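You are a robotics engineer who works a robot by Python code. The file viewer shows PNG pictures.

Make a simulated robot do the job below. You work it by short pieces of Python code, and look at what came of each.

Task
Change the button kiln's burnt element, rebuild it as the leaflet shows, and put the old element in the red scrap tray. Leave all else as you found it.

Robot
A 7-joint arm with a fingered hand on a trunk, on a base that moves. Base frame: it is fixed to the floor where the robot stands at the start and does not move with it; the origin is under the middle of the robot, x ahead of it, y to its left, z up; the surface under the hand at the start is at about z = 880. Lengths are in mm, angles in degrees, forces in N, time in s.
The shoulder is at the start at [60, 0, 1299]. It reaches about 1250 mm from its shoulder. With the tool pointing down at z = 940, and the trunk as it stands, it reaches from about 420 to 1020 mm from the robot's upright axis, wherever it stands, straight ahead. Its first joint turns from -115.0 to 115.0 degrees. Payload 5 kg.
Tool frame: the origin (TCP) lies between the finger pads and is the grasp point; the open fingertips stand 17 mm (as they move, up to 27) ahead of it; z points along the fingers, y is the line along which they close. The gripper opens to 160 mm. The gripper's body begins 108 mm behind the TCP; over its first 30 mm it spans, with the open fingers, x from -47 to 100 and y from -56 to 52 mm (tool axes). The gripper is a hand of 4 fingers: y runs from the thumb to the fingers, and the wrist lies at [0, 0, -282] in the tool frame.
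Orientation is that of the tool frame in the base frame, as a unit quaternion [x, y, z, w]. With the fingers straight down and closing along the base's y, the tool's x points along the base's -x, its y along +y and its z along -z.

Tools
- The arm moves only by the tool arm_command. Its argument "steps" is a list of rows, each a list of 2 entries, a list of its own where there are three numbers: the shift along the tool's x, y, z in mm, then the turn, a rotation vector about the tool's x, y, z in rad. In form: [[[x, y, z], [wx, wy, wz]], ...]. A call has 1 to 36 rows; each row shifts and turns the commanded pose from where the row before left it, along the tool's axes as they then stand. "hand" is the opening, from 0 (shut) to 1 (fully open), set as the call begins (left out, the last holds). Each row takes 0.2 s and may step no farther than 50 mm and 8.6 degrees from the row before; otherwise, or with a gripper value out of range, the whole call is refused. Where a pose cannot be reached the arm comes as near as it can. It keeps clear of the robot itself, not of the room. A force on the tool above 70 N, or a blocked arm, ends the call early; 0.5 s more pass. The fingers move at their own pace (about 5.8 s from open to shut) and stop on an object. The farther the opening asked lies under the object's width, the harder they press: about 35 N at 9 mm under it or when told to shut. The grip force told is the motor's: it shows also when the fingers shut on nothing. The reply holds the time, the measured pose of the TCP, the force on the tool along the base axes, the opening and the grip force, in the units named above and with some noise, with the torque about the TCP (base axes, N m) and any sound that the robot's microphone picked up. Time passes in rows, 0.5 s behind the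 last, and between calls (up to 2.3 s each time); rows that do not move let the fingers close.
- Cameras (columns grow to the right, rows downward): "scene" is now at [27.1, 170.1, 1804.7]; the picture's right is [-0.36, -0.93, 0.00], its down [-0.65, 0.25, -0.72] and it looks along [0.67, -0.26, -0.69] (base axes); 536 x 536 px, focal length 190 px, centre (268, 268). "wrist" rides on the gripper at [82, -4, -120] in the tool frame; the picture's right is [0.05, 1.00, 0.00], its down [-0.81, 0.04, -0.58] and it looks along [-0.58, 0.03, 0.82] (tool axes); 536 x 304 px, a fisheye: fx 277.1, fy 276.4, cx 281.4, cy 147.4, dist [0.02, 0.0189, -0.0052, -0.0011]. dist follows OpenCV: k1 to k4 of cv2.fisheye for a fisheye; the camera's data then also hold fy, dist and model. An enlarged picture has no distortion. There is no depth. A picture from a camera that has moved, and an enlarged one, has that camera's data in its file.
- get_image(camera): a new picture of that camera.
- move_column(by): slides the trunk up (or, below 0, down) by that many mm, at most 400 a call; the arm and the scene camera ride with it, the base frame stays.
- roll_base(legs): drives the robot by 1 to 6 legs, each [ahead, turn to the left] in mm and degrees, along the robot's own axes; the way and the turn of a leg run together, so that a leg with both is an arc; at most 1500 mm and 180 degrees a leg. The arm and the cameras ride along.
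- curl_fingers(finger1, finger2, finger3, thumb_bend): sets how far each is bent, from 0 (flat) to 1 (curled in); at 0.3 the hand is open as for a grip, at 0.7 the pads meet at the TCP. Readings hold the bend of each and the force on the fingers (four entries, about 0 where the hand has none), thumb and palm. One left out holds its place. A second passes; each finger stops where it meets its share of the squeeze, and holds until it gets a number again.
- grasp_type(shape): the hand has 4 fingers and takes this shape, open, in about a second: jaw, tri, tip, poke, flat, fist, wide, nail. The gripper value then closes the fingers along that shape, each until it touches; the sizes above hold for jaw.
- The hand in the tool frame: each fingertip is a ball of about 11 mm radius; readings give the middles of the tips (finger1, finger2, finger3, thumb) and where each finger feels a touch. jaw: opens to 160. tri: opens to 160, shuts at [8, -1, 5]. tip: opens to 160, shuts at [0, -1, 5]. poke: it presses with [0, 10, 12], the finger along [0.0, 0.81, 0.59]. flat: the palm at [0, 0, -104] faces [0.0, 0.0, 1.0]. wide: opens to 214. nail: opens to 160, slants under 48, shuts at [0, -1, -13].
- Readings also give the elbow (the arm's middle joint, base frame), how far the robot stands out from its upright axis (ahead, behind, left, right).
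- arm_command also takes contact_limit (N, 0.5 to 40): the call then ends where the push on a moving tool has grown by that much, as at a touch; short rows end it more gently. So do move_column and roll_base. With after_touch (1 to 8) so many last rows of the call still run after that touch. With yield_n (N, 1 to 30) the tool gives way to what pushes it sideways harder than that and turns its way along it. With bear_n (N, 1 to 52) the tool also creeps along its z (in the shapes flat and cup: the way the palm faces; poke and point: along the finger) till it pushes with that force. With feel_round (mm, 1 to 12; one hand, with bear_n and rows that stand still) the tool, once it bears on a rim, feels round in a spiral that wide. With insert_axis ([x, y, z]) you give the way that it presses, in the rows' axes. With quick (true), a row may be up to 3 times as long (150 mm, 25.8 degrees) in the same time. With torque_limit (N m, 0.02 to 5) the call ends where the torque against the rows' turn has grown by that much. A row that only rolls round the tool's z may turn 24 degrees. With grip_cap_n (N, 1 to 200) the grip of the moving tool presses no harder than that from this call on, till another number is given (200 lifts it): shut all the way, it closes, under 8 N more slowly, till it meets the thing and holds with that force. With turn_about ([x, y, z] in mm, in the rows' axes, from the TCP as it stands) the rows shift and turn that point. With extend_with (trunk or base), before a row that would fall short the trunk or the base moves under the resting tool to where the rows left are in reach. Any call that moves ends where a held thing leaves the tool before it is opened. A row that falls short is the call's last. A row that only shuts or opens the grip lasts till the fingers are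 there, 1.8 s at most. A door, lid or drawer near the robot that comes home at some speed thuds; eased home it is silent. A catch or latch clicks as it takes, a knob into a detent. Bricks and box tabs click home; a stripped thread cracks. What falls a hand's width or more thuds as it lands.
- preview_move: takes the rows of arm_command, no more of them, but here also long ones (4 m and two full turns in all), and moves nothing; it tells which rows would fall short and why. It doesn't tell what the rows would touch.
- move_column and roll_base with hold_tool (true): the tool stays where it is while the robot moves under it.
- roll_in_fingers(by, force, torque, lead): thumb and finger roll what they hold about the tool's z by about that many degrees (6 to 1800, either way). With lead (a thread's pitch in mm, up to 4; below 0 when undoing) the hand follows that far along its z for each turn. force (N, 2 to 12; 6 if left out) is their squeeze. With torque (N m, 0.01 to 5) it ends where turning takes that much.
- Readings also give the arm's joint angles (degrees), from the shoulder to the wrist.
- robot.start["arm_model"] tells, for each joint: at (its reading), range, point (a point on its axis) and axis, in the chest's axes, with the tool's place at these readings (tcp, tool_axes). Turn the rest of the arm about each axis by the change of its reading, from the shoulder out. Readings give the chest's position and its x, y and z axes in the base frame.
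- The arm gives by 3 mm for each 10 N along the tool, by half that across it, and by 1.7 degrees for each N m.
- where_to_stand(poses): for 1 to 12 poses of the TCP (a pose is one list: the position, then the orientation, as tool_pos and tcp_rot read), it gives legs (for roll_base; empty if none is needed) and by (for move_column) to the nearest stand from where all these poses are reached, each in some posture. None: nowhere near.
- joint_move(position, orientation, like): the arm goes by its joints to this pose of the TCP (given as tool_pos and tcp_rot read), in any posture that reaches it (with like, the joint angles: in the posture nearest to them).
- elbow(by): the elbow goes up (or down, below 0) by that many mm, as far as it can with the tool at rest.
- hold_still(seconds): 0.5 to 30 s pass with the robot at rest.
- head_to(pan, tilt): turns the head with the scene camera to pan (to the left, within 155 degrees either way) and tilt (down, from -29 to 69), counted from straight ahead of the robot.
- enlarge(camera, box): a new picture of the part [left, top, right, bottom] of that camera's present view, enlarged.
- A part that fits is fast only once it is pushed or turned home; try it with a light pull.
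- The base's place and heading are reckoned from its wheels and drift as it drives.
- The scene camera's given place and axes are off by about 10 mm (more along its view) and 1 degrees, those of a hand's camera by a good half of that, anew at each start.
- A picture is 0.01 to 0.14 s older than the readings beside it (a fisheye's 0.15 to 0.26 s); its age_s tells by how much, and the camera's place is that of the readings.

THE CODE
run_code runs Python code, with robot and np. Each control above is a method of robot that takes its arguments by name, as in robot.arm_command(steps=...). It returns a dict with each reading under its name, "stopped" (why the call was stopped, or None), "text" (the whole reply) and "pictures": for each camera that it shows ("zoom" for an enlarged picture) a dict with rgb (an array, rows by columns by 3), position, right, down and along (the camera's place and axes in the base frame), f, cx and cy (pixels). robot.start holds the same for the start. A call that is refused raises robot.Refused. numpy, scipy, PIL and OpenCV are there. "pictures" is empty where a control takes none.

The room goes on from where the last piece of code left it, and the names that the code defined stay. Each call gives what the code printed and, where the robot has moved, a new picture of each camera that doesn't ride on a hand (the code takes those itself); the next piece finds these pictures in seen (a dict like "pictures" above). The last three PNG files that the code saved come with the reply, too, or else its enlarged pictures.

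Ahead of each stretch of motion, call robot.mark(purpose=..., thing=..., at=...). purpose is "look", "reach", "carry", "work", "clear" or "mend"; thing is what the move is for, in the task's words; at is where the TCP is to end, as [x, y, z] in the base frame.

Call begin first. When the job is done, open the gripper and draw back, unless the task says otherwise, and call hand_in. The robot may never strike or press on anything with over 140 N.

Request:
begin()

```text
The code runs in /workdir/runs/start0.
t: 0.0
tool_pos: [578.2, 271.1, 1169.6]
tcp_rot: [0.0, 1.0, 0.0, 0.0]
contact_force: [-1.1, 0.4, 0.2]
wrist_torque: [-0.02, -0.02, 0.05]
grip_width: 160.2
grasp_force: 0.1
shape: jaw
bend: [0.3, 0.3, 0.3, 0.3]
finger forces: [0.0, 0.0, 0.0, 0.1, 0.1, 0.0]
fingertips: [[30.0, 90.3, 6.9], [-0.8, 90.8, 6.6], [-29.8, 90.1, 7.3], [0.5, -92.3, 4.4]]
joint angles: [1.9, 26.1, 36.5, 112.8, -20.8, 47.6, -43.9]
elbow: [311.9, 13.4, 1732.0]
trunk travel left (down, up): [-654.0, 336.0]
robot x, y, heading: [-2.1, 1.3, 0.1]
stands out: [646.0, 310.0, 374.0, 350.0]
chest position: [-0.0, 0.2, 1299.0]
chest axes: [[1.0, 0.0, -0.0001], [0.0, 1.0, -0.0001], [0.0001, 0.0001, 1.0]]
head pan, tilt: [-21.0, 43.7]
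at 0 s; pictures: scene
```

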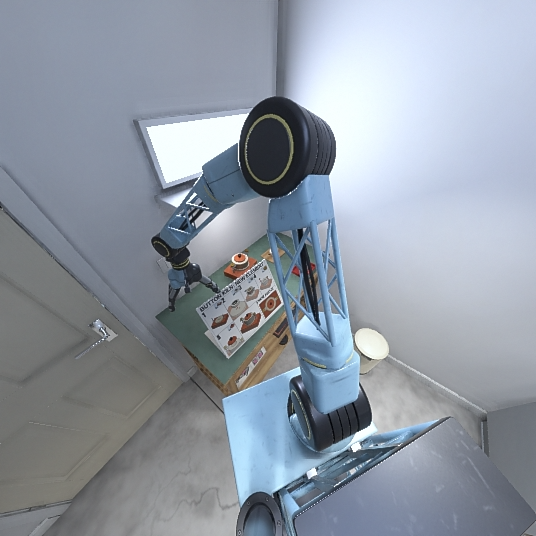

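```python
print(robot.start.keys())
print(robot.start['arm_model'])
r=robot.enlarge(camera='scene',box=[180,230,320,370])
r=robot.enlarge(camera='scene',box=[192,255,288,360])
r=robot.get_image(camera='wrist')
from PIL import Image
Image.fromarray(r['pictures']['wrist']['rgb']).save('w.png')
print(r['pictures']['wrist'].keys())
```

```text
dict_keys(['stopped', 'text', 't', 'tool_pos', 'tcp_rot', 'contact_force', 'wrist_torque', 'grip_width', 'grasp_force', 'shape', 'bend', 'finger forces', 'fingertips', 'joint angles', 'elbow', 'trunk travel left (down, up)', 'robot x, y, heading', 'stands out', 'chest position', 'chest axes', 'head pan, tilt', 'pictures', 'arm_model'])
{'at': [1.87, 26.11, 36.52, 112.79, -20.84, 47.63, -43.87], 'range': [[-112.0, 112.0], [-18.0, 155.0], [-147.0, 147.0], [2.0, 147.0], [-164.0, 164.0], [-115.0, 115.0], [-172.0, 172.0]], 'point': [[59.9, -0.2, -99.9], [59.9, -0.2, 0.1], [125.8, -2.4, 134.6], [311.4, 17.3, 433.1], [416.9, 104.7, 363.6], [577.5, 271.5, 152.5], [577.6, 271.5, 82.5]], 'axis': [[0.0001, 0.0001, -1.0], [0.0326, 0.9995, 0.0002], [0.4397, -0.0145, 0.898], [-0.5079, 0.8206, 0.262], [0.5126, 0.5323, -0.6737], [-0.721, 0.6929, -0.001], [0.001, -0.0005, -1.0]], 'slides': [False, False, False, False, False, False, False], 'tcp': [577.8, 271.4, -129.2], 'tool_axes': [[-1.0, -0.0002, -0.001], [-0.0002, 1.0, -0.0005], [0.001, -0.0005, -1.0]]}
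dict_keys(['position', 'right', 'down', 'along', 'f', 'cx', 'cy', 'fy', 'dist', 'model', 'age_s', 'rgb'])
at 0 s; pictures: w.png
```

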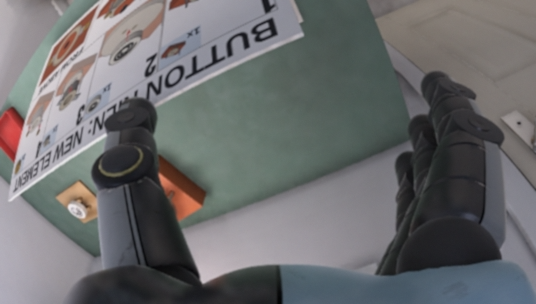

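```python
def zoom(cam,box,name=None,scale=1):
    r=robot.enlarge(camera=cam,box=box)
    p=r['pictures']['zoom']
    if name:
        im=Image.fromarray(p['rgb'])
        if scale!=1: im=im.resize((int(im.width*scale),int(im.height*scale)),Image.LANCZOS)
        im.save(name)
    return p
z1=zoom('scene',[180,230,320,370],'a.png',1.8)
z2=zoom('scene',[192,262,288,358],'b.png',2)
z3=zoom('scene',[215,235,275,295],'c.png',1.5)
print(z1['rgb'].shape, {k:v for k,v in z1.items() if k!='rgb'})
```

```text
(536, 536, 3) {'position': array([  27.1,  170.1, 1804.7]), 'right': array([-3.585e-01, -9.335e-01,  2.000e-04]), 'down': array([-0.6454,  0.2477, -0.7226]), 'along': array([ 0.6745, -0.2591, -0.6913]), 'f': 726.5, 'cx': 336.9, 'cy': 145.5, 'age_s': 0.033}
at 0 s; pictures: a.png, b.png, c.png
```

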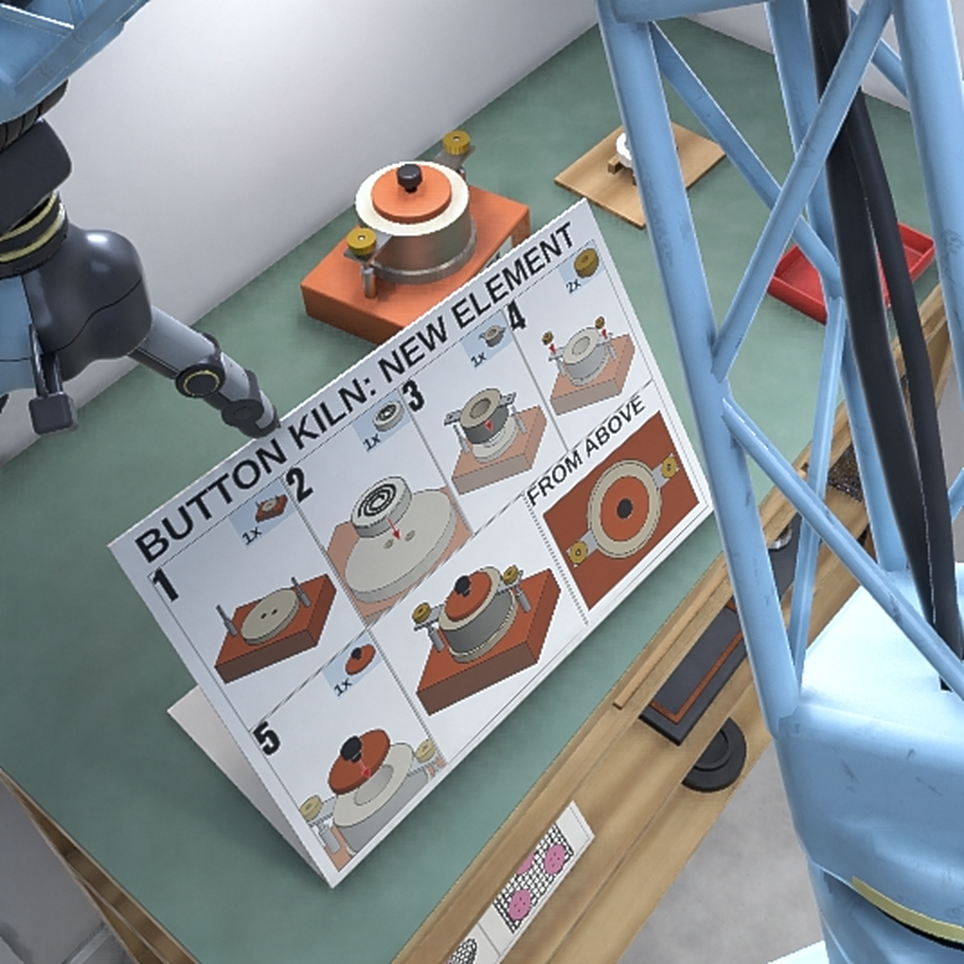

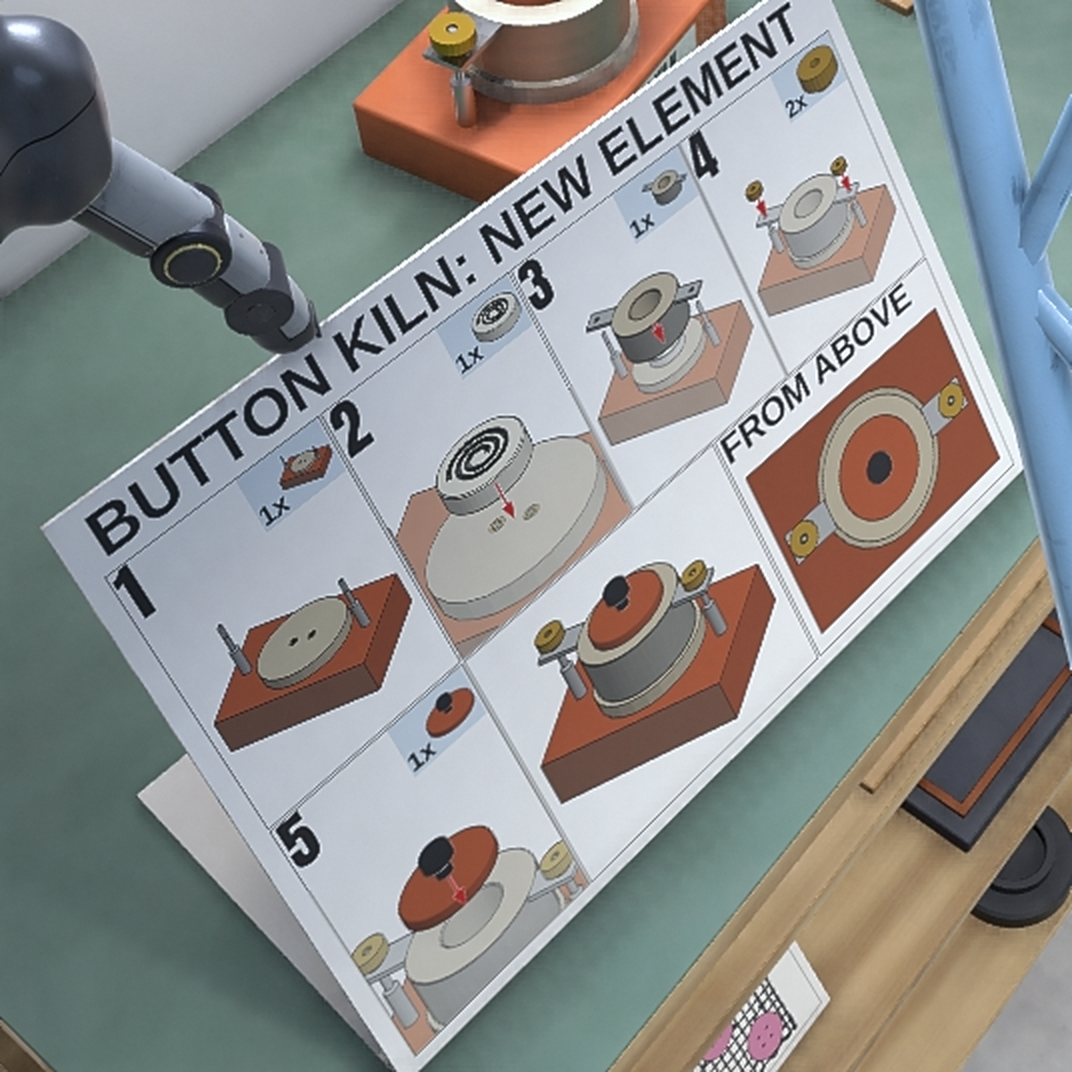

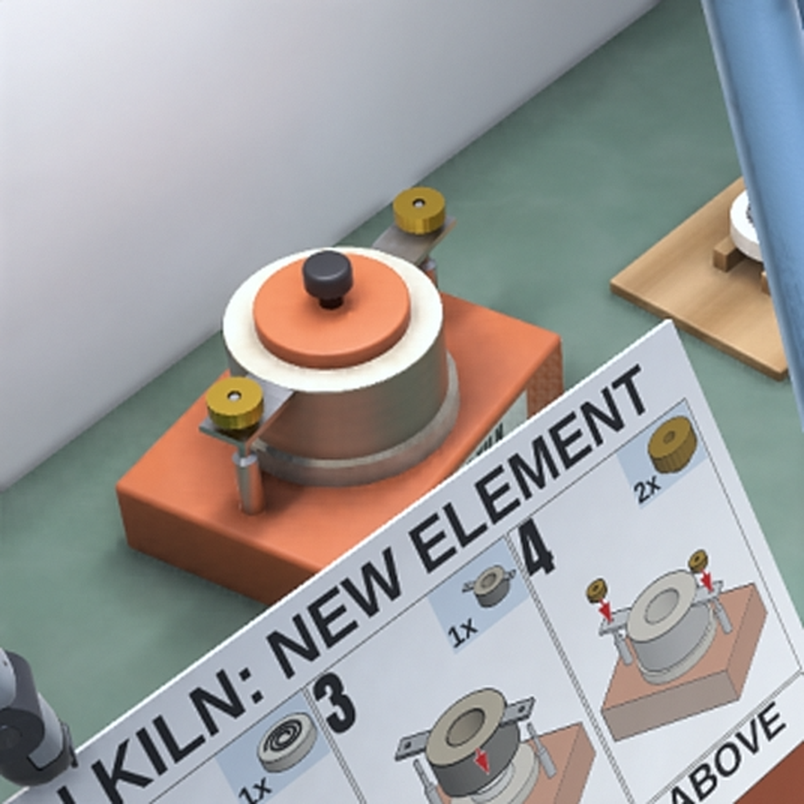

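```python
z=zoom('scene',[220,285,255,320],'a.png',1.8)
z=zoom('scene',[238,265,278,305],'b.png',1.8)
z=zoom('scene',[255,235,325,305],'c.png',1.8)
```

```text
at 0 s; pictures: a.png, b.png, c.png
```

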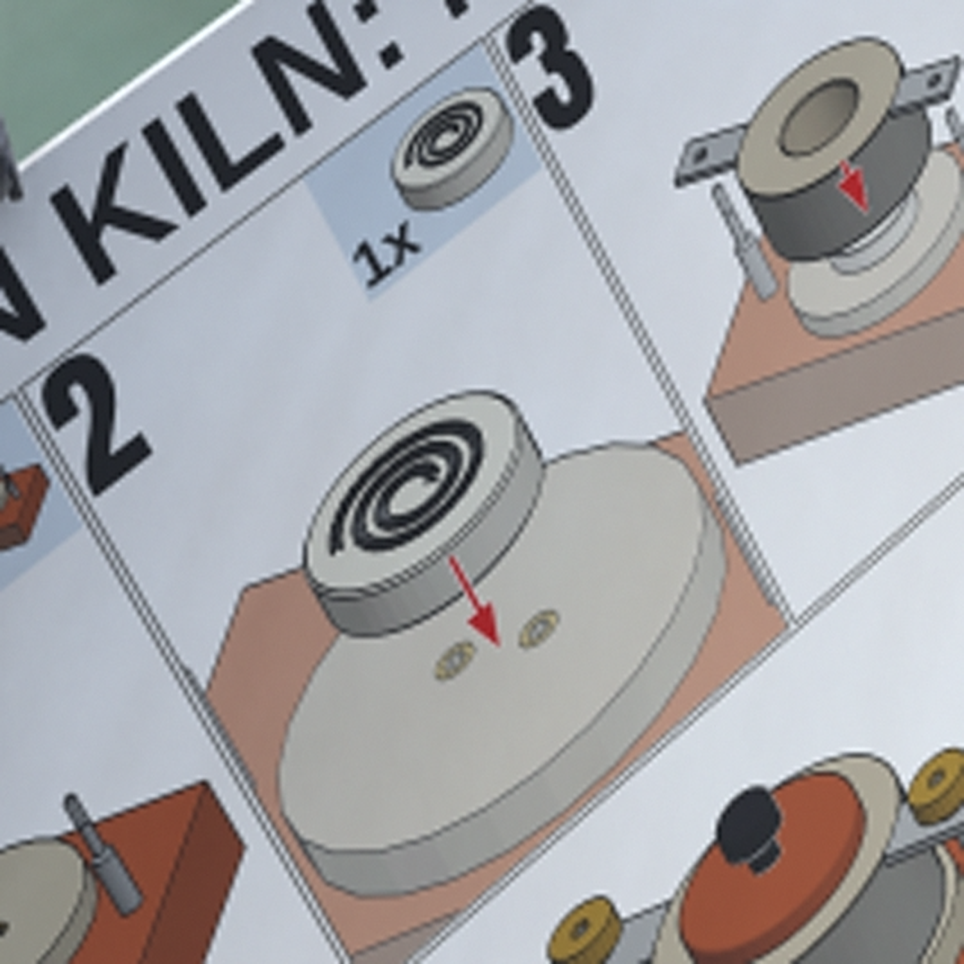

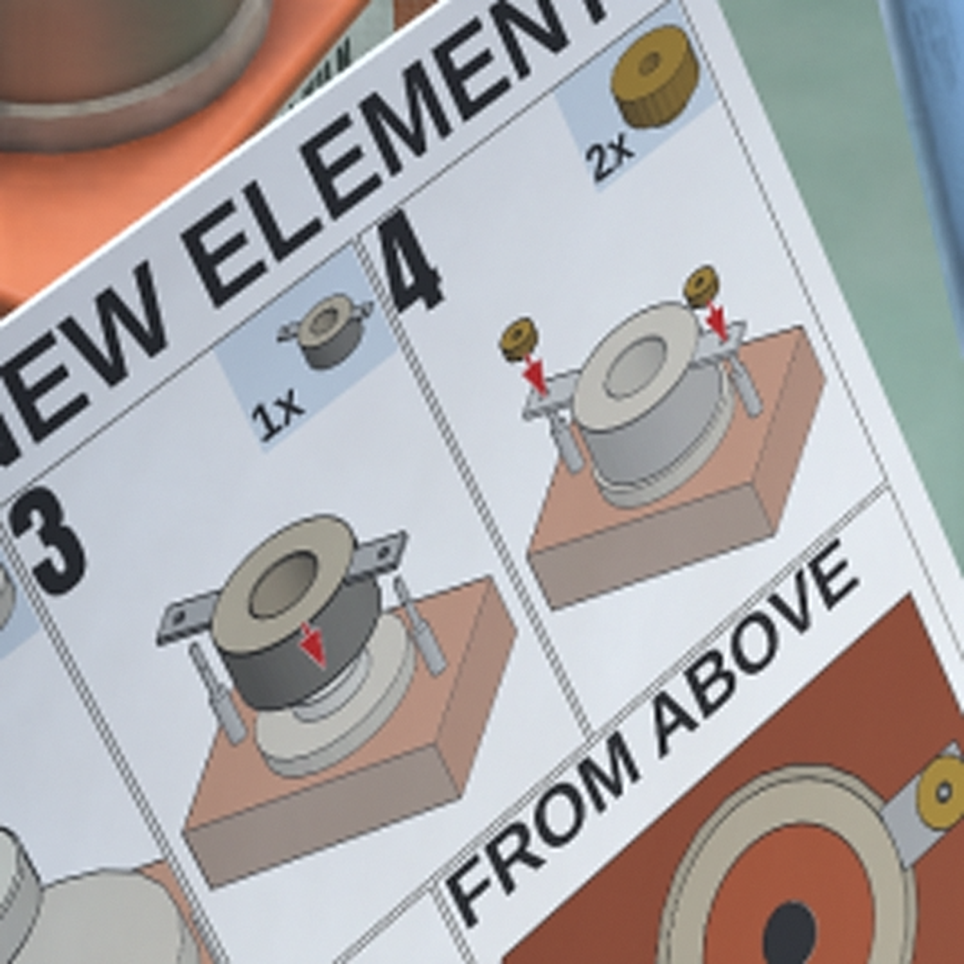

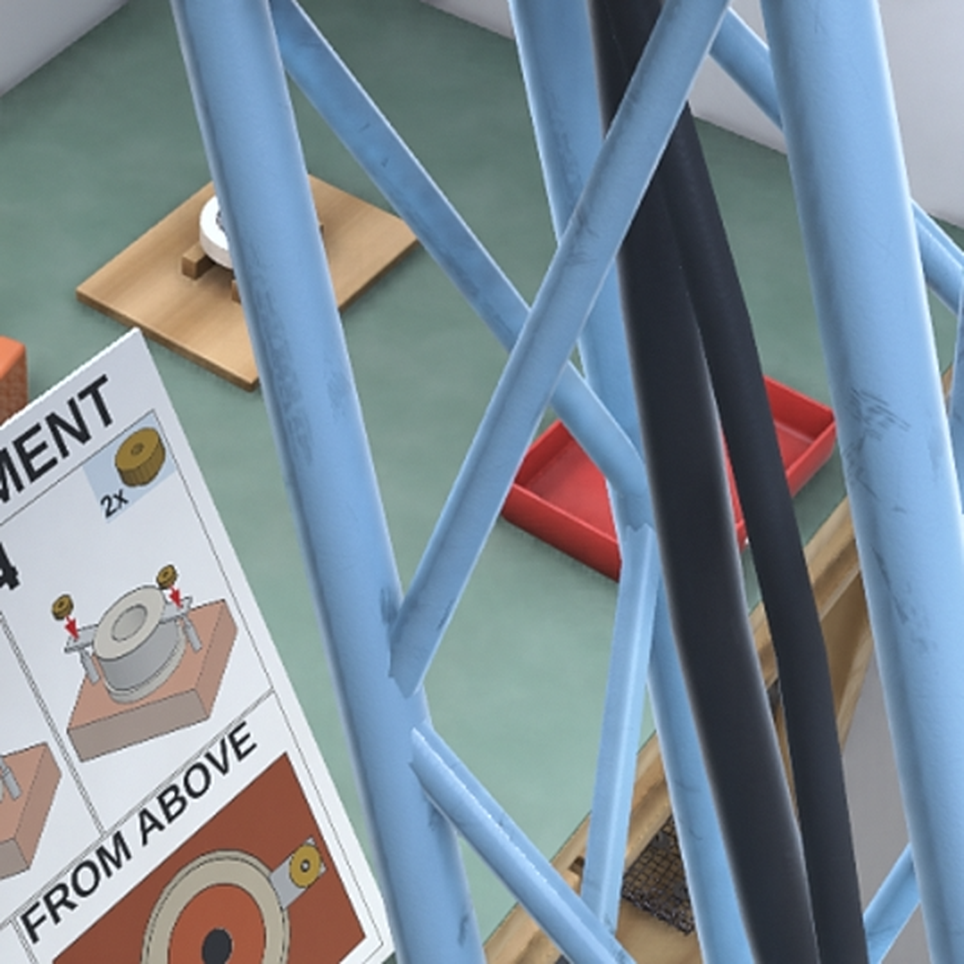

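```python
import cv2
from scipy.spatial.transform import Rotation as R
def ray(p,u,v):
    if p.get('model') and 'fish' in str(p.get('model')):
        K=np.array([[p['f'],0,p['cx']],[0,p['fy'],p['cy']],[0,0,1.]])
        xy=cv2.fisheye.undistortPoints(np.array([[[u,v]]],float),K,np.array(p['dist'],float))[0,0]
    else:
        xy=[(u-p['cx'])/p['f'],(v-p['cy'])/p.get('fy',p['f'])]
    d=np.array(p['along'])+xy[0]*np.array(p['right'])+xy[1]*np.array(p['down'])
    return np.array(p['position'],float),d/np.linalg.norm(d)
def onz(p,u,v,z):
    o,d=ray(p,u,v); return o+d*(z-o[2])/d[2]
def proj(p,X):
    X=np.array(X,float)-np.array(p['position'])
    c=np.array([X@np.array(p['right']),X@np.array(p['down']),X@np.array(p['along'])])
    if p.get('model') and 'fish' in str(p.get('model')):
        K=np.array([[p['f'],0,p['cx']],[0,p['fy'],p['cy']],[0,0,1.]])
        return cv2.fisheye.distortPoints(np.array([[[c[0]/c[2],c[1]/c[2]]]]),K,np.array(p['dist'],float))[0,0]
    return np.array([p['cx']+p['f']*c[0]/c[2],p['cy']+p.get('fy',p['f'])*c[1]/c[2]])
def tri(obs):
    A=np.zeros((3,3));b=np.zeros(3)
    for p,u,v in obs:
        o,d=ray(p,u,v);M=np.eye(3)-np.outer(d,d);A+=M;b+=M@o
    X=np.linalg.solve(A,b)
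    res=[np.linalg.norm(np.cross(X-ray(p,u,v)[0],ray(p,u,v)[1])) for p,u,v in obs]
    return X,np.round(res,1)
np.set_printoptions(precision=1,suppress=True)
s=1.8
for n,(u,v),zz in [('leaf bot left',(333,887),880),('leaf bot right',(712,513),880),('leaf foot back left',(168,712),880),('board l',(556,181),885),('board f',(643,225),885),('board r',(724,155),885),('tray l',(768,288),880),('tray r',(935,238),905),('kiln base bl corner bottom',(307,314),880),('table far corner',(668,18),880),('table wall edge',(100,395),880),('table wall edge2',(500,90),880),('table front edge',(390,960),880),('table front edge',(720,555),880),('table left edge',(0,770),880),('table left edge',(190,960),880)]:
    print(n,onz(z1,u/s,v/s,zz))
w0=r['pictures']['wrist']
print({k:v for k,v in w0.items() if k!='rgb'})
print('leaf top left',tri([(z1,108/s,545/s),(w0,304,36)]))
print('leaf top right',tri([(z1,585/s,198/s),(w0,9,200)]))
print('kiln corner',tri([(z1,302/s,285/s),(w0,207,193)]))
print('kiln corner b',tri([(z1,307/s,314/s),(w0,203,206)]))
```

```text
leaf bot left [420.4 218.7 880. ]
leaf bot right [ 608.2 -149.5  880. ]
leaf foot back left [590.3 306.9 880. ]
board l [1062.9 -169.   885. ]
board f [ 962.9 -230.5  885. ]
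board r [1038.2 -358.4  885. ]
tray l [ 836.  -314.1  880. ]
tray r [ 818.2 -490.9  905. ]
kiln base bl corner bottom [965.6 124.5 880. ]
table far corner [1319.8 -410.2  880. ]
table wall edge [930.9 324.4 880. ]
table wall edge2 [1249.8 -164.4  880. ]
table front edge [361.3 193.8 880. ]
table front edge [ 567.6 -138.4  880. ]
table left edge [588.3 427.  880. ]
table left edge [408.4 316.4 880. ]
{'position': array([ 496. ,  268.8, 1290.4]), 'right': array([-0.1,  1. , -0. ]), 'down': array([0.8, 0. , 0.6]), 'along': array([ 0.6,  0. , -0.8]), 'f': 277.1, 'cx': 281.4, 'cy': 147.4, 'fy': 276.4, 'dist': array([ 0.,  0., -0., -0.]), 'model': 'fisheye', 'age_s': 0.205}
leaf top left (array([ 518.5,  279.3, 1184.3]), array([0.9, 0.9]))
leaf top right (array([ 732.8,  -89.1, 1133.4]), array([15.5, 15.5]))
kiln corner (array([939.3, 126.4, 900.3]), array([32.2, 32.2]))
kiln corner b (array([934.6, 125. , 905.1]), array([3.9, 3.9]))
at 0 s; pictures: none, as the robot has not moved
```

```python
for zz in [1050,1080,1100,1120,1150,1180]:
    a=onz(z1,108/s,545/s,zz);b=onz(z1,585/s,198/s,zz);print(zz,a,b,np.linalg.norm(a-b),proj(w0,a),proj(w0,b))
np.set_printoptions(precision=3,suppress=True)
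print({k:v for k,v in w0.items() if k!='rgb'})
np.set_printoptions(precision=1,suppress=True)
Image.fromarray(w0['rgb']).resize((1608,912),Image.LANCZOS).save('w.png')
zw=zoom('wrist',[0,100,220,260],'a.png',1.8)
zs=zoom('scene',[130,170,400,440],'b.png',2)
```

```text
1050 [ 624.8  303.9 1050. ] [ 846.1 -124.3 1050. ] 482.05496611272247 [310.6 114.4] [ 55.4 218.6]
1080 [ 601.   298.6 1080. ] [ 813.6 -112.6 1080. ] 462.89285006213066 [310.5 106.5] [ 43.1 219.8]
1100 [ 585.2  295.  1100. ] [ 791.9 -104.8 1100. ] 450.1181060284027 [310.4  99.6] [ 33.9 220.6]
1120 [ 569.3  291.5 1120. ] [ 770.2  -97.  1120. ] 437.3433619946748 [310.2  90.9] [ 23.6 221.5]
1150 [ 545.6  286.2 1150. ] [ 737.6  -85.3 1150. ] 418.181245944083 [309.7  72.3] [  5.8 223. ]
1180 [ 521.8  280.9 1180. ] [ 705.   -73.6 1180. ] 399.0191298934911 [308.7  41.8] [-15.2 224.5]
{'position': array([ 496. ,  268.8, 1290.4]), 'right': array([-0.051,  0.999, -0.002]), 'down': array([0.815, 0.043, 0.578]), 'along': array([ 0.578,  0.028, -0.816]), 'f': 277.1, 'cx': 281.4, 'cy': 147.4, 'fy': 276.4, 'dist': array([ 0.02 ,  0.019, -0.005, -0.001]), 'model': 'fisheye', 'age_s': 0.205}
at 0 s; pictures: w.png, a.png, b.png
```

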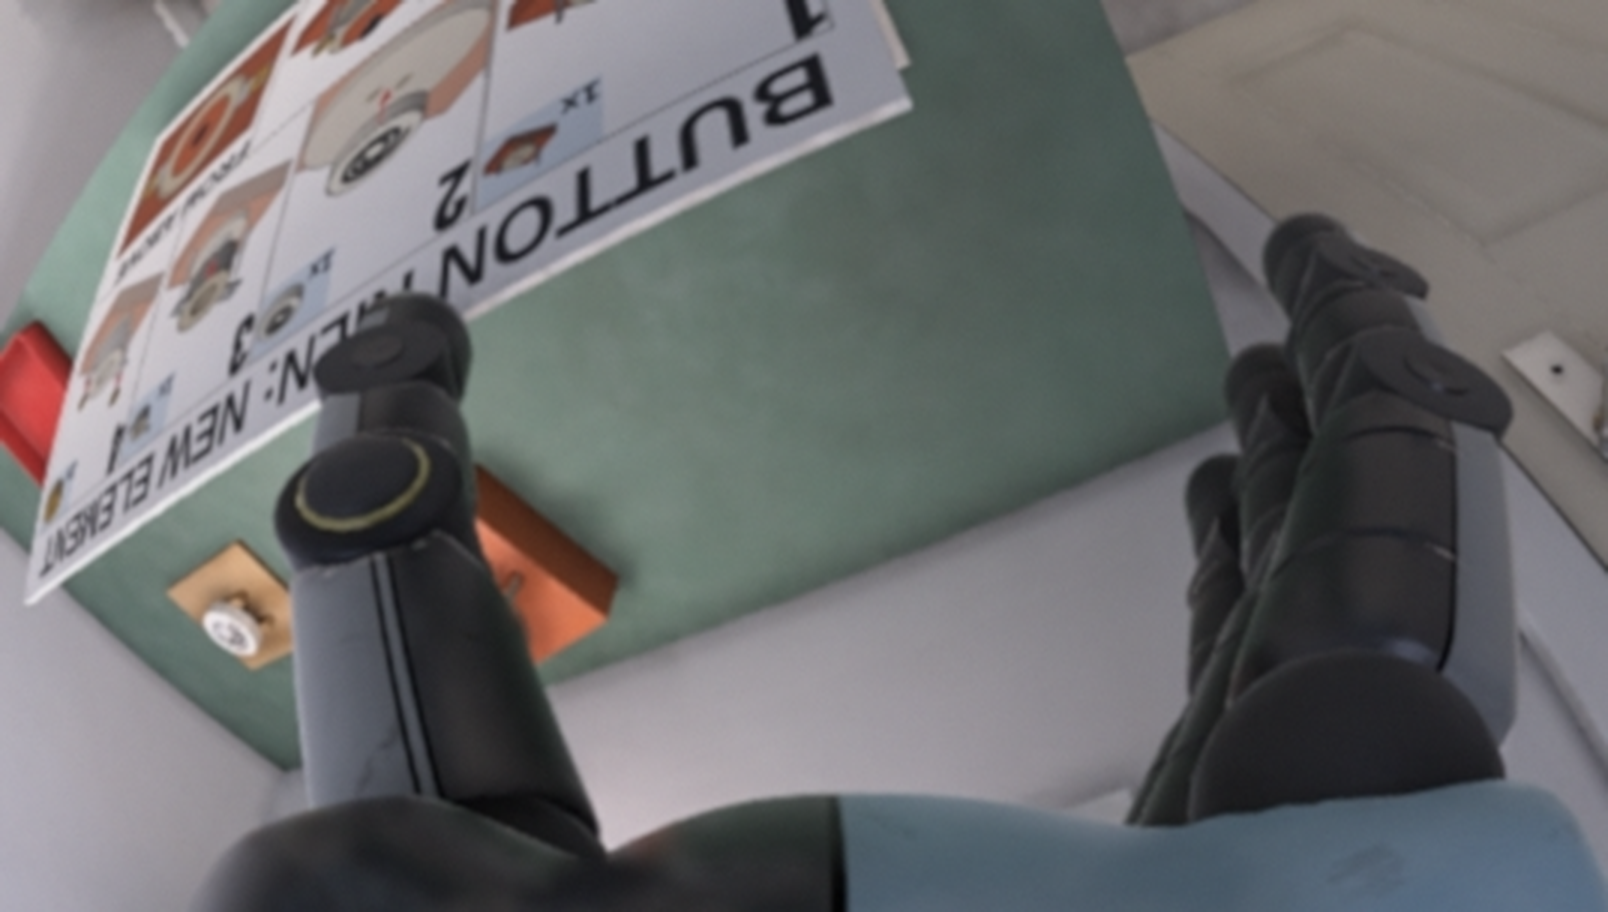

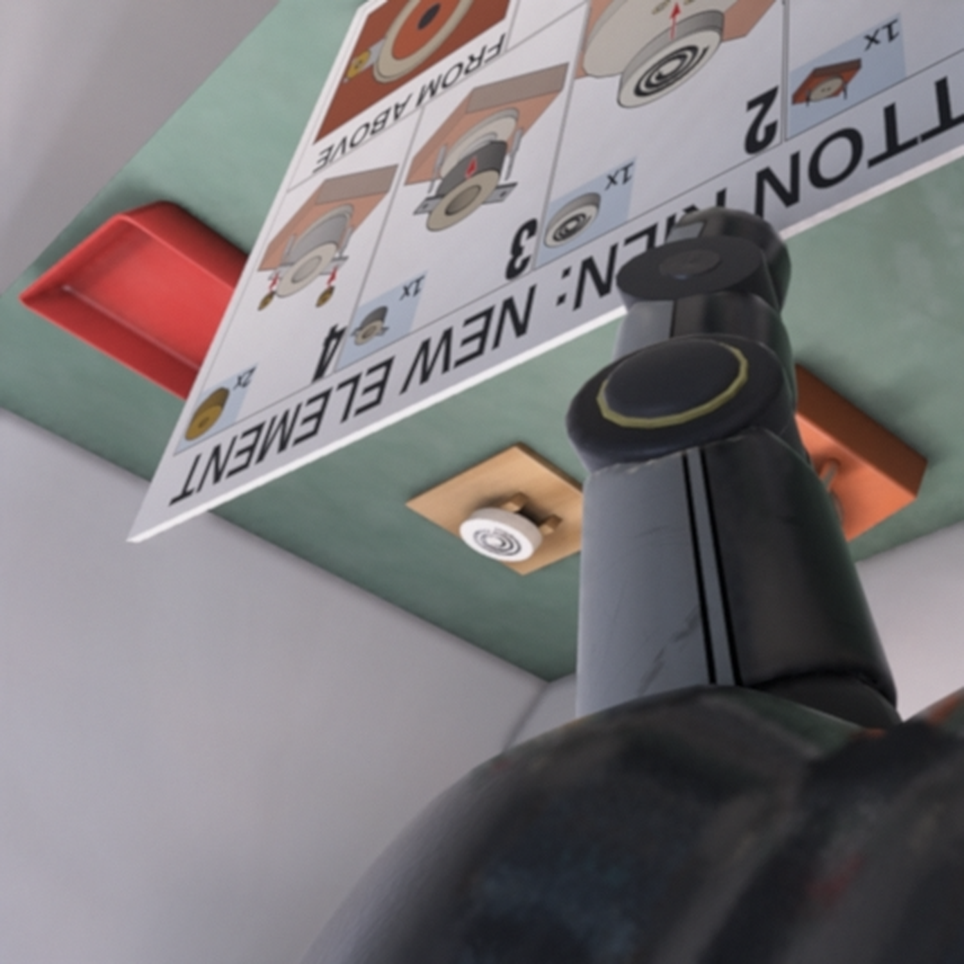

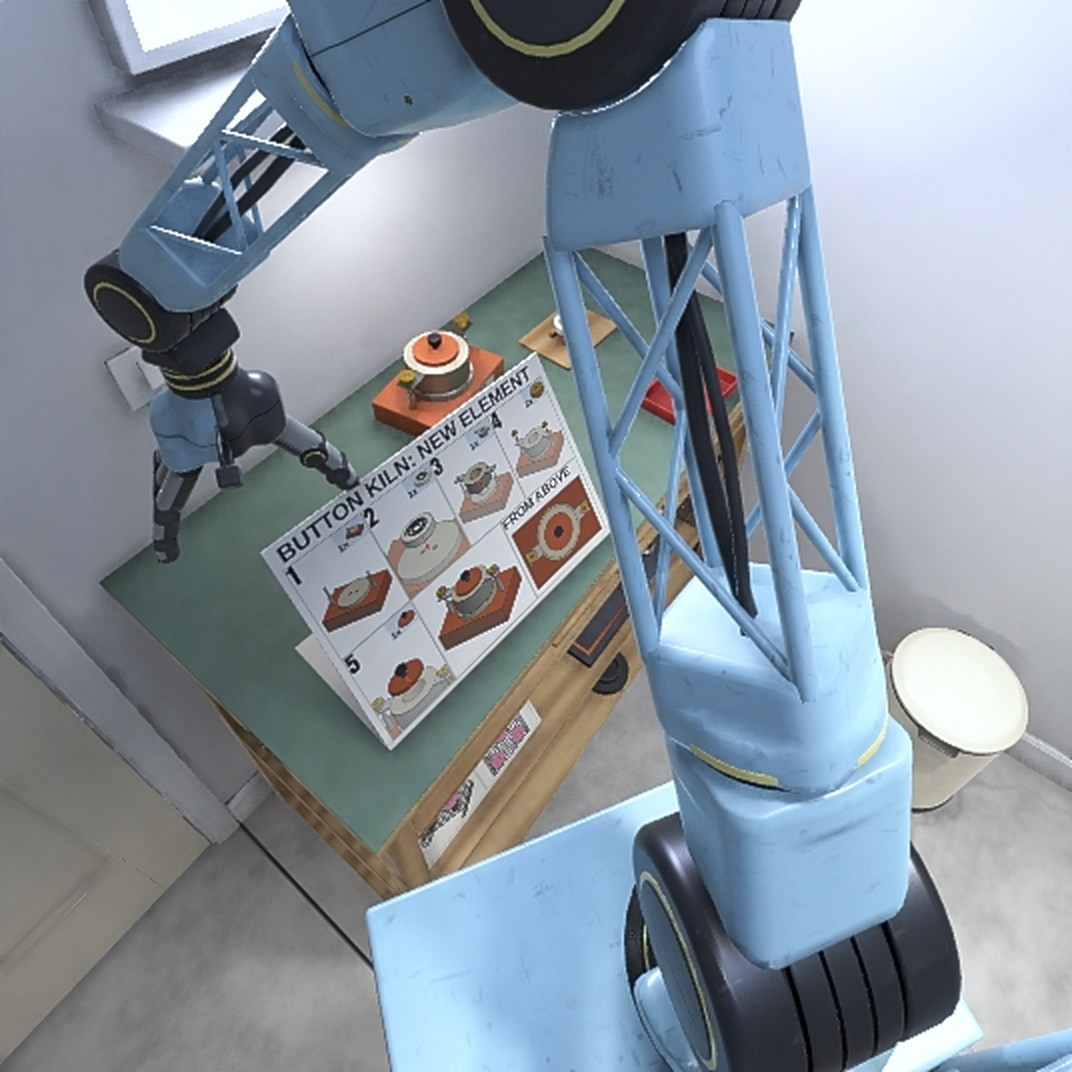

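```python
S0=robot.start['pictures']['scene']
nn=np.array([0.85,0.527,0]);tt=np.array([0.527,-0.85,0])
def nt(X): return np.array([X@nn,X@tt,X[2]])
for n,(u,v),zz in [('table FL',(378,852),880),('table BL',(100,582),880),('table FR',(795,335),880),('table BR',(575,238),880),('bin bottom front',(915,810),0),('bin top c',(958,692),300),('bin top c',(958,692),400),('bin top l',(888,690),300),('skirting R',(1060,775),0),('floor corner left',(232,812),0),('knob',(434,338),1000),('nutL',(406,376),985),('nutR',(462,320),985)]:
    X=onz(zs,u/2,v/2,zz);print(n,X,nt(X))
q=[0,1,0,0]
print(robot.where_to_stand(poses=[[900,0,930]+q,[1000,-260,910]+q,[820,-400,920]+q,[900,0,1100]+q]))
za=zoom('scene',[150,300,400,536],'a.png',2)
zb=zoom('scene',[290,270,536,536],'b.png',2)
```

```text
table FL [319.3 254.6 880. ] [405.6 -48.2 880. ]
table BL [789.1 549.3 880. ] [960.3 -51.  880. ]
table FR [ 899.4 -672.8  880. ] [ 409.9 1045.9  880. ]
table BR [1365.6 -409.   880. ] [ 945.2 1067.3  880. ]
bin bottom front [ 256.5 -778.3    0. ] [-192.1  796.7    0. ]
bin top c [ 364.  -852.9  300. ] [-140.1  916.8  300. ]
bin top c [ 341.6 -784.9  400. ] [-123.3  847.2  400. ]
bin top l [ 418.5 -722.7  300. ] [-25.2 834.8 300. ]
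skirting R [  197.5 -1133.3     0. ] [-429.4 1067.4    0. ]
floor corner left [787.9 616.7  -0. ] [ 994.7 -109.    -0. ]
knob [ 994.7    1.5 1000. ] [ 846.2  522.9 1000. ]
nutL [936.6  64.5 985. ] [830.1 438.7 985. ]
nutR [1042.7  -59.7  985. ] [854.8 600.2 985. ]
{'stopped': None, 'text': 'legs: [[0.0, -45.0], [212.1, 0.0], [0.0, 45.0]]\nby: 0.0', 'legs': [[0.0, -45.0], [212.1, 0.0], [0.0, 45.0]], 'by': 0.0, 'pictures': {}}
at 0 s; pictures: scene, a.png, b.png
```

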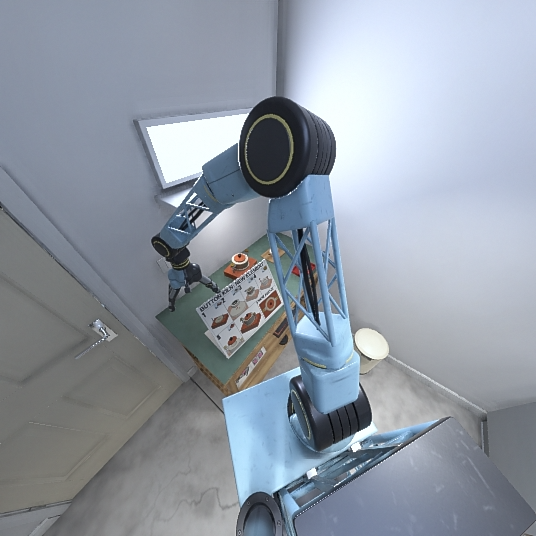

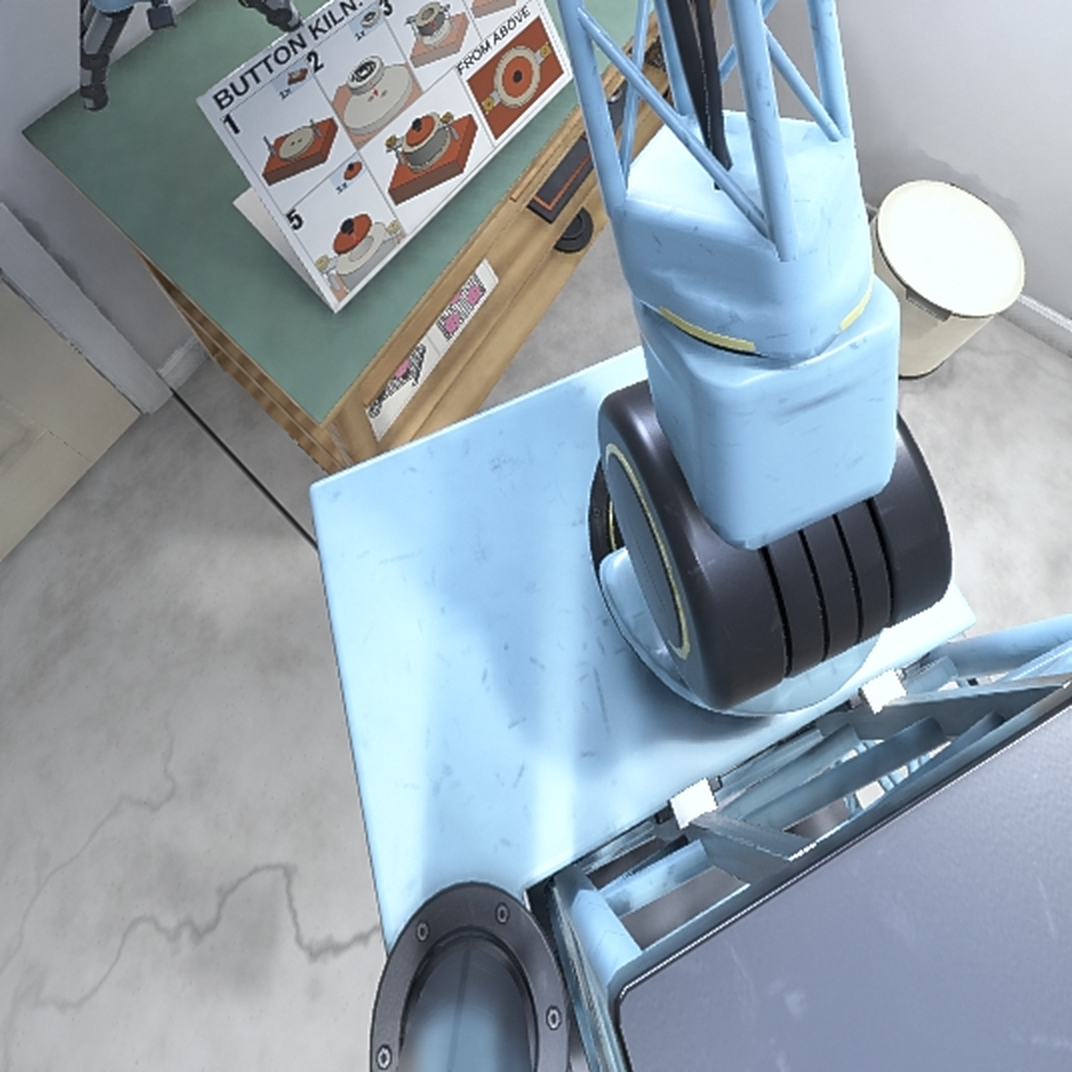

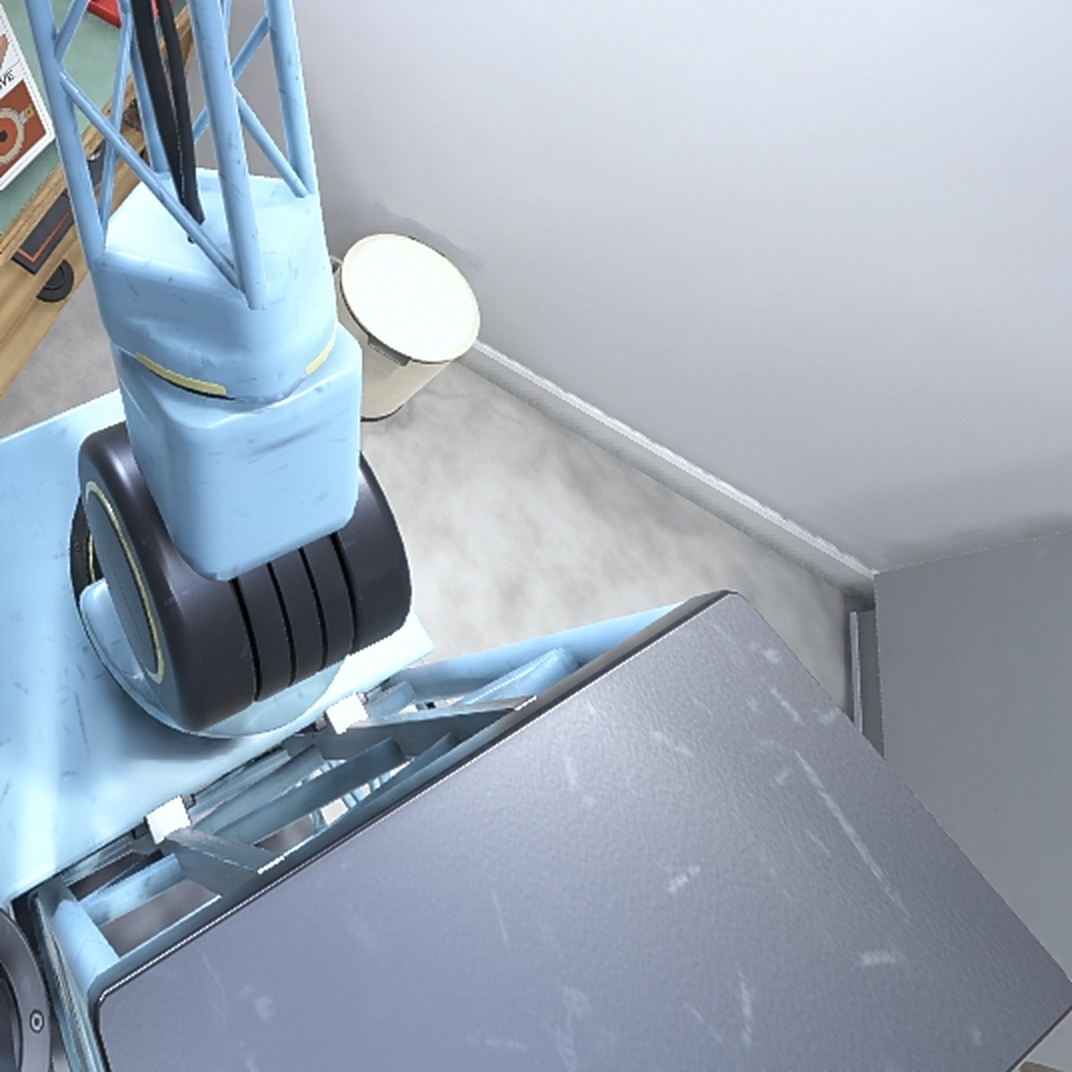

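```python
for n,(u,v) in [('plat FL',(310,485)),('plat left back',(387,950)),('plat front mid',(640,348)),('plat right',(975,620)),('mast top FL',(620,995)),('leg',(345,468)),('shelf edge',(500,395)),('shelf edge2',(590,250))]:
    print(n,[onz(za,u/2,v/2,zz) for zz in (0,300,1190)])
print('mast top FR',[onz(zb,730/2,592/2,zz) for zz in (0,1190,1500,1600,1650)])
print(robot.start['text'])
```

```text
plat FL [array([504.4, 377.7,   0. ]), array([425. , 343.2, 300. ]), array([ 189.7,  240.8, 1190. ])]
plat left back [array([-71.8, 384.1,   0. ]), array([-55.4, 348.5, 300. ]), array([  -6.6,  243. , 1190. ])]
plat front mid [array([ 496.7, -308.4,    0. ]), array([ 418.7, -228.8,  300. ]), array([ 187.1,    7.1, 1190. ])]
plat right [array([ -90.3, -635.5,    0. ]), array([ -70.8, -501.6,  300. ]), array([ -12.9, -104.3, 1190. ])]
mast top FL [array([-221.4,  100.4,    0. ]), array([-180.1,  112. ,  300. ]), array([ -57.5,  146.4, 1190. ])]
leg [array([507.5, 310.7,   0. ]), array([427.7, 287.4, 300. ]), array([ 190.7,  218. , 1190. ])]
shelf edge [array([518.7,  -6.1,   0. ]), array([437. ,  23.2, 300. ]), array([ 194.6,  110.1, 1190. ])]
shelf edge2 [array([ 721.7, -300.2,    0. ]), array([ 606.3, -222. ,  300. ]), array([ 263.7,    9.9, 1190. ])]
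mast top FR [array([ -227.9, -1215.1,     0. ]), array([ -59.8, -301.7, 1190. ]), array([ -16. ,  -63.8, 1500. ]), array([  -1.8,   13. , 1600. ]), array([   5.2,   51.4, 1650. ])]
t: 0.0
tool_pos: [578.2, 271.1, 1169.6]
tcp_rot: [0.0, 1.0, 0.0, 0.0]
contact_force: [-1.1, 0.4, 0.2]
wrist_torque: [-0.02, -0.02, 0.05]
grip_width: 160.2
grasp_force: 0.1
shape: jaw
bend: [0.3, 0.3, 0.3, 0.3]
finger forces: [0.0, 0.0, 0.0, 0.1, 0.1, 0.0]
fingertips: [[30.0, 90.3, 6.9], [-0.8, 90.8, 6.6], [-29.8, 90.1, 7.3], [0.5, -92.3, 4.4]]
joint angles: [1.9, 26.1, 36.5, 112.8, -20.8, 47.6, -43.9]
elbow: [311.9, 13.4, 1732.0]
trunk travel left (down, up): [-654.0, 336.0]
robot x, y, heading: [-2.1, 1.3, 0.1]
stands out: [646.0, 310.0, 374.0, 350.0]
chest position: [-0.0, 0.2, 1299.0]
chest axes: [[1.0, 0.0, -0.0001], [0.0, 1.0, -0.0001], [0.0001, 0.0001, 1.0]]
head pan, tilt: [-21.0, 43.7]
at 0 s; pictures: none, as the robot has not moved
```

```python
def ortho(p,z,xr,yr,res,ax=(np.array([1.,0,0]),np.array([0,-1.,0])),org=np.zeros(3)):
    # image up = ax[0], right = ax[1]
    a=np.arange(xr[1],xr[0],-res);b=np.arange(yr[0],yr[1],res)
    A,B=np.meshgrid(a,b,indexing='ij')
    X=org*[1,1,0]+A[...,None]*ax[0]+B[...,None]*ax[1]+np.array([0,0,z])-np.array(p['position'])
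    c=np.stack([X@p['right'],X@p['down'],X@p['along']],-1)
    x=c[...,0]/c[...,2];y=c[...,1]/c[...,2]
    if p.get('model')=='fisheye':
        rr=np.hypot(x,y)+1e-9;th=np.arctan(rr);k=p['dist'];td=th*(1+k[0]*th**2+k[1]*th**4+k[2]*th**6+k[3]*th**8);x=x*td/rr;y=y*td/rr
    u=p['cx']+p['f']*x;v=p['cy']+p.get('fy',p['f'])*y
    u[c[...,2]<=0]=-10
    return cv2.remap(p['rgb'],u.astype(np.float32),v.astype(np.float32),cv2.INTER_CUBIC)
im=ortho(S0,0,(-1500,1100),(-1300,1300),3,(nn,tt)).copy()
def P(n,t): return (int((t+1300)/3),int((1100-n)/3))
cv2.rectangle(im,P(407,-50),P(950,1055),(255,0,0),1);cv2.circle(im,P(-140,917),int(135/3),(255,0,0),1)
def sim(legs,st=(0,0,0)):
    x,y,h=st;out=[]
    for d,a in legs:
        for i in range(20):
            h+=a/40;x+=d/20*np.cos(np.radians(h));y+=d/20*np.sin(np.radians(h));h+=a/40;out.append((x,y,h))
    return out
def draw(legs):
    mx=-1e9;mb=1e9
    for x,y,h in sim(legs):
        c,s_=np.cos(np.radians(h)),np.sin(np.radians(h))
        pts=[nt(np.array([x+c*a-s_*b,y+s_*a+c*b,0])) for a,b in [(310,350),(310,-350),(-310,-350),(-310,350)]]
        cv2.polylines(im,[np.array([P(p[0],p[1]) for p in pts])],True,(0,160,0),1)
        for i in range(4):
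            for f in np.linspace(0,1,30):
                p=pts[i]*f+pts[(i+1)%4]*(1-f)
                if p[1]>-50 and np.hypot(x,y)>60: mx=max(mx,p[0])
                mb=min(mb,np.hypot(p[0]+140,p[1]-917)-135)
    print('end',x,y,h,nt(np.array([x,y,0])),'max n',mx,'bin',mb)
draw([[-130,0],[60,-58],[230,0],[170,90],[20,0]])
Image.fromarray(im).save('a.png')
```

```text
end 208.28219005735383 -246.7564981397236 31.999999999999964 [ 47.  319.5   0. ] max n 419.50318691690086 bin 38.09620233228105
at 0 s; pictures: a.png
```

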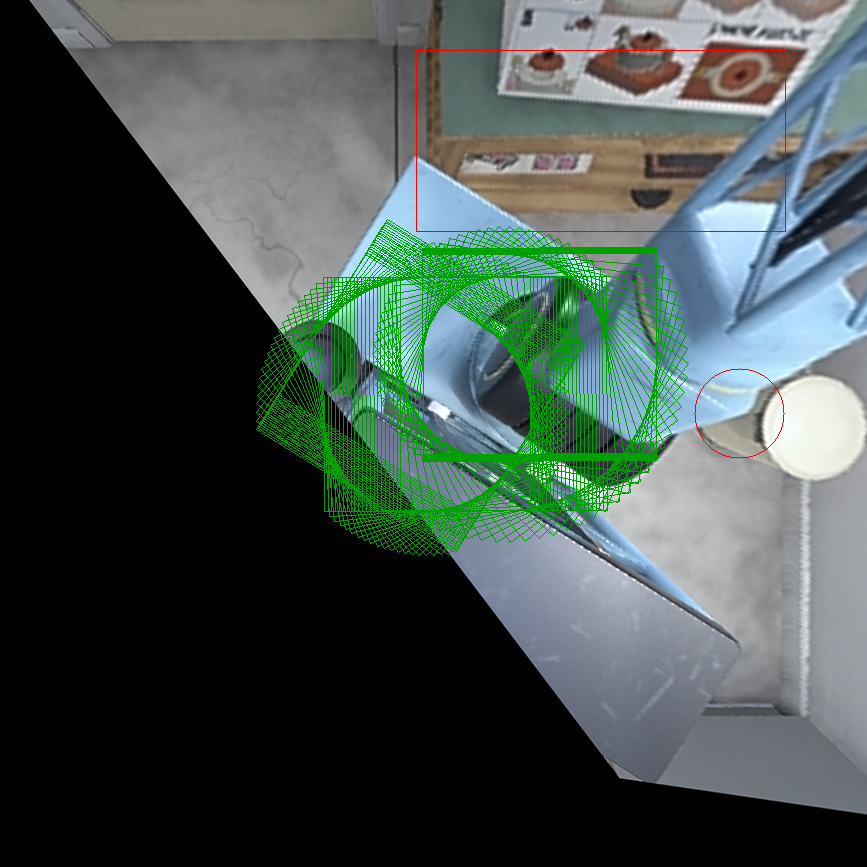

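```python
def clear(legs):
    mn=1e9;mb=1e9;rear=0
    for x,y,h in sim(legs):
        c,s_=np.cos(np.radians(h)),np.sin(np.radians(h))
        pts=np.array([nt(np.array([x+c*a-s_*b,y+s_*a+c*b,0])) for a,b in [(310,350),(310,-350),(-310,-350),(-310,350)]])
        f=np.linspace(0,1,40)[:,None,None];p=(pts*f+np.roll(pts,1,0)*(1-f)).reshape(-1,3)
        dn=407-p[:,0];dt=-50-p[:,1]
        d=np.where((dn>0)&(dt>0),np.hypot(dn,dt),np.maximum(dn,dt))
        if np.hypot(x,y)>40: mn=min(mn,d.min())
        mb=min(mb,(np.hypot(p[:,0]+140,p[:,1]-917)-135).min());rear=min(rear,p[:,0].min())
    return nt(np.array([x,y,0]))[:2],round(32-h),round(mn),round(mb),round(rear)
for L in ([[-250,-15],[100,-43],[230,0],[270,90],[30,0]],[[-200,0],[100,-58],[200,0],[220,90],[30,0]],[[-180,0],[60,-58],[270,0],[150,90],[70,0]],[[-220,0],[50,-48],[270,0],[190,80],[20,0]]):
    print(L,clear(L))
robot.mark(purpose='look',thing='floor behind the robot',at=[578,271,1170])
r=robot.head_to(pan=150,tilt=60)
print(r['text'])
```

```text
[[-250, -15], [100, -43], [230, 0], [270, 90], [30, 0]] (array([ 46.6, 334.1]), 0, 34, 30, -660)
[[-200, 0], [100, -58], [200, 0], [220, 90], [30, 0]] (array([ 48. , 317.8]), 0, 15, 41, -621)
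[[-180, 0], [60, -58], [270, 0], [150, 90], [70, 0]] (array([ 41.9, 320.3]), 0, 34, 23, -609)
[[-220, 0], [50, -48], [270, 0], [190, 80], [20, 0]] (array([ 42.6, 301.9]), 0, 8, 57, -643)
t: 3.0
tool_pos: [578.2, 271.0, 1169.6]
tcp_rot: [0.0, 1.0, 0.0, 0.0]
contact_force: [0.3, 0.3, 0.1]
wrist_torque: [-0.02, 0.01, -0.01]
grip_width: 160.2
grasp_force: 0.0
shape: jaw
bend: [0.3, 0.3, 0.3, 0.3]
finger forces: [0.0, 0.1, 0.1, 0.1, 0.0, 0.0]
fingertips: [[30.0, 90.3, 6.9], [-0.8, 90.8, 6.6], [-29.8, 90.1, 7.3], [0.5, -92.3, 4.4]]
joint angles: [1.9, 26.1, 36.5, 112.8, -20.8, 47.6, -43.9]
elbow: [315.5, 16.4, 1733.9]
trunk travel left (down, up): [-654.0, 336.0]
robot x, y, heading: [-2.1, 1.3, 0.1]
stands out: [646.0, 342.0, 403.0, 350.0]
chest position: [-0.0, 0.2, 1299.0]
chest axes: [[1.0, 0.0, -0.0001], [0.0, 1.0, -0.0002], [0.0001, 0.0002, 1.0]]
head pan, tilt: [150.0, 60.0]
at 3 s; pictures: scene
```

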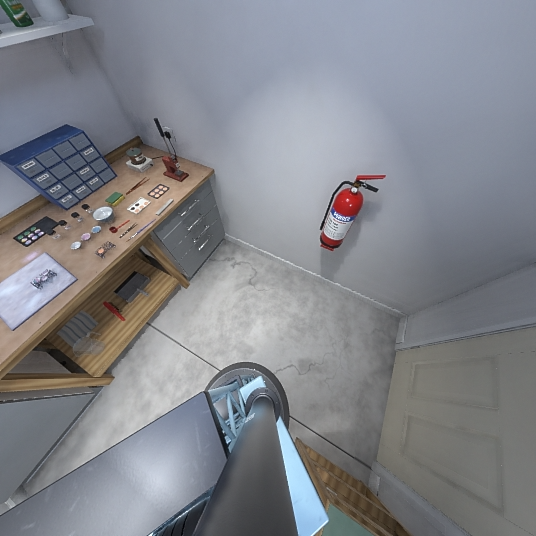

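```python
S1=seen['scene'];print(S1['position'])
for n,(u,v),zz in [('leg',(187,287),0),('leg2',(112,381),0),('drawer',(224,237),0),('top corner',(214,171),880),('top edge',(0,378),880),('cab',(100,392),0),('cab2',(20,485),0)]:
    X=onz(S1,u,v,zz);print(n,X,nt(X))
im=ortho(S1,0,(-1500,1100),(-1300,1300),3,(nn,tt)).copy()
cv2.rectangle(im,P(407,-50),P(950,1055),(255,0,0),1);cv2.circle(im,P(-140,917),int(135/3),(255,0,0),1)
L=[[-250,-15],[100,-43],[215,0],[270,90],[30,0]]
draw(L);print(clear(L))
Image.fromarray(im).save('a.png')
```

```text
[-124.2  240.6 1780.8]
leg [-1235.5   -76.7     0. ] [-1090.5  -585.9     0. ]
leg2 [-732.6 -861.     0. ] [-1076.4   345.8     0. ]
drawer [-1649.7   512.4     0. ] [-1132.2 -1304.9     0. ]
top corner [-1539.7   572.    880. ] [-1007.3 -1297.6   880. ]
top edge [-673.2 -713.6  880. ] [-948.3  251.8  880. ]
cab [-700.1 -953.5    0. ] [-1097.5   441.5     0. ]
cab2 [ -407.5 -1464.9    -0. ] [-1118.4  1030.4    -0. ]
end 207.65138765779147 -246.69000518106424 31.999999999999943 [ 46.5 319.1   0. ] max n 373.3246134342041 bin 44.63328228719695
(array([ 46.5, 319.1]), 0, 34, 45, -660)
at 3 s; pictures: a.png
```

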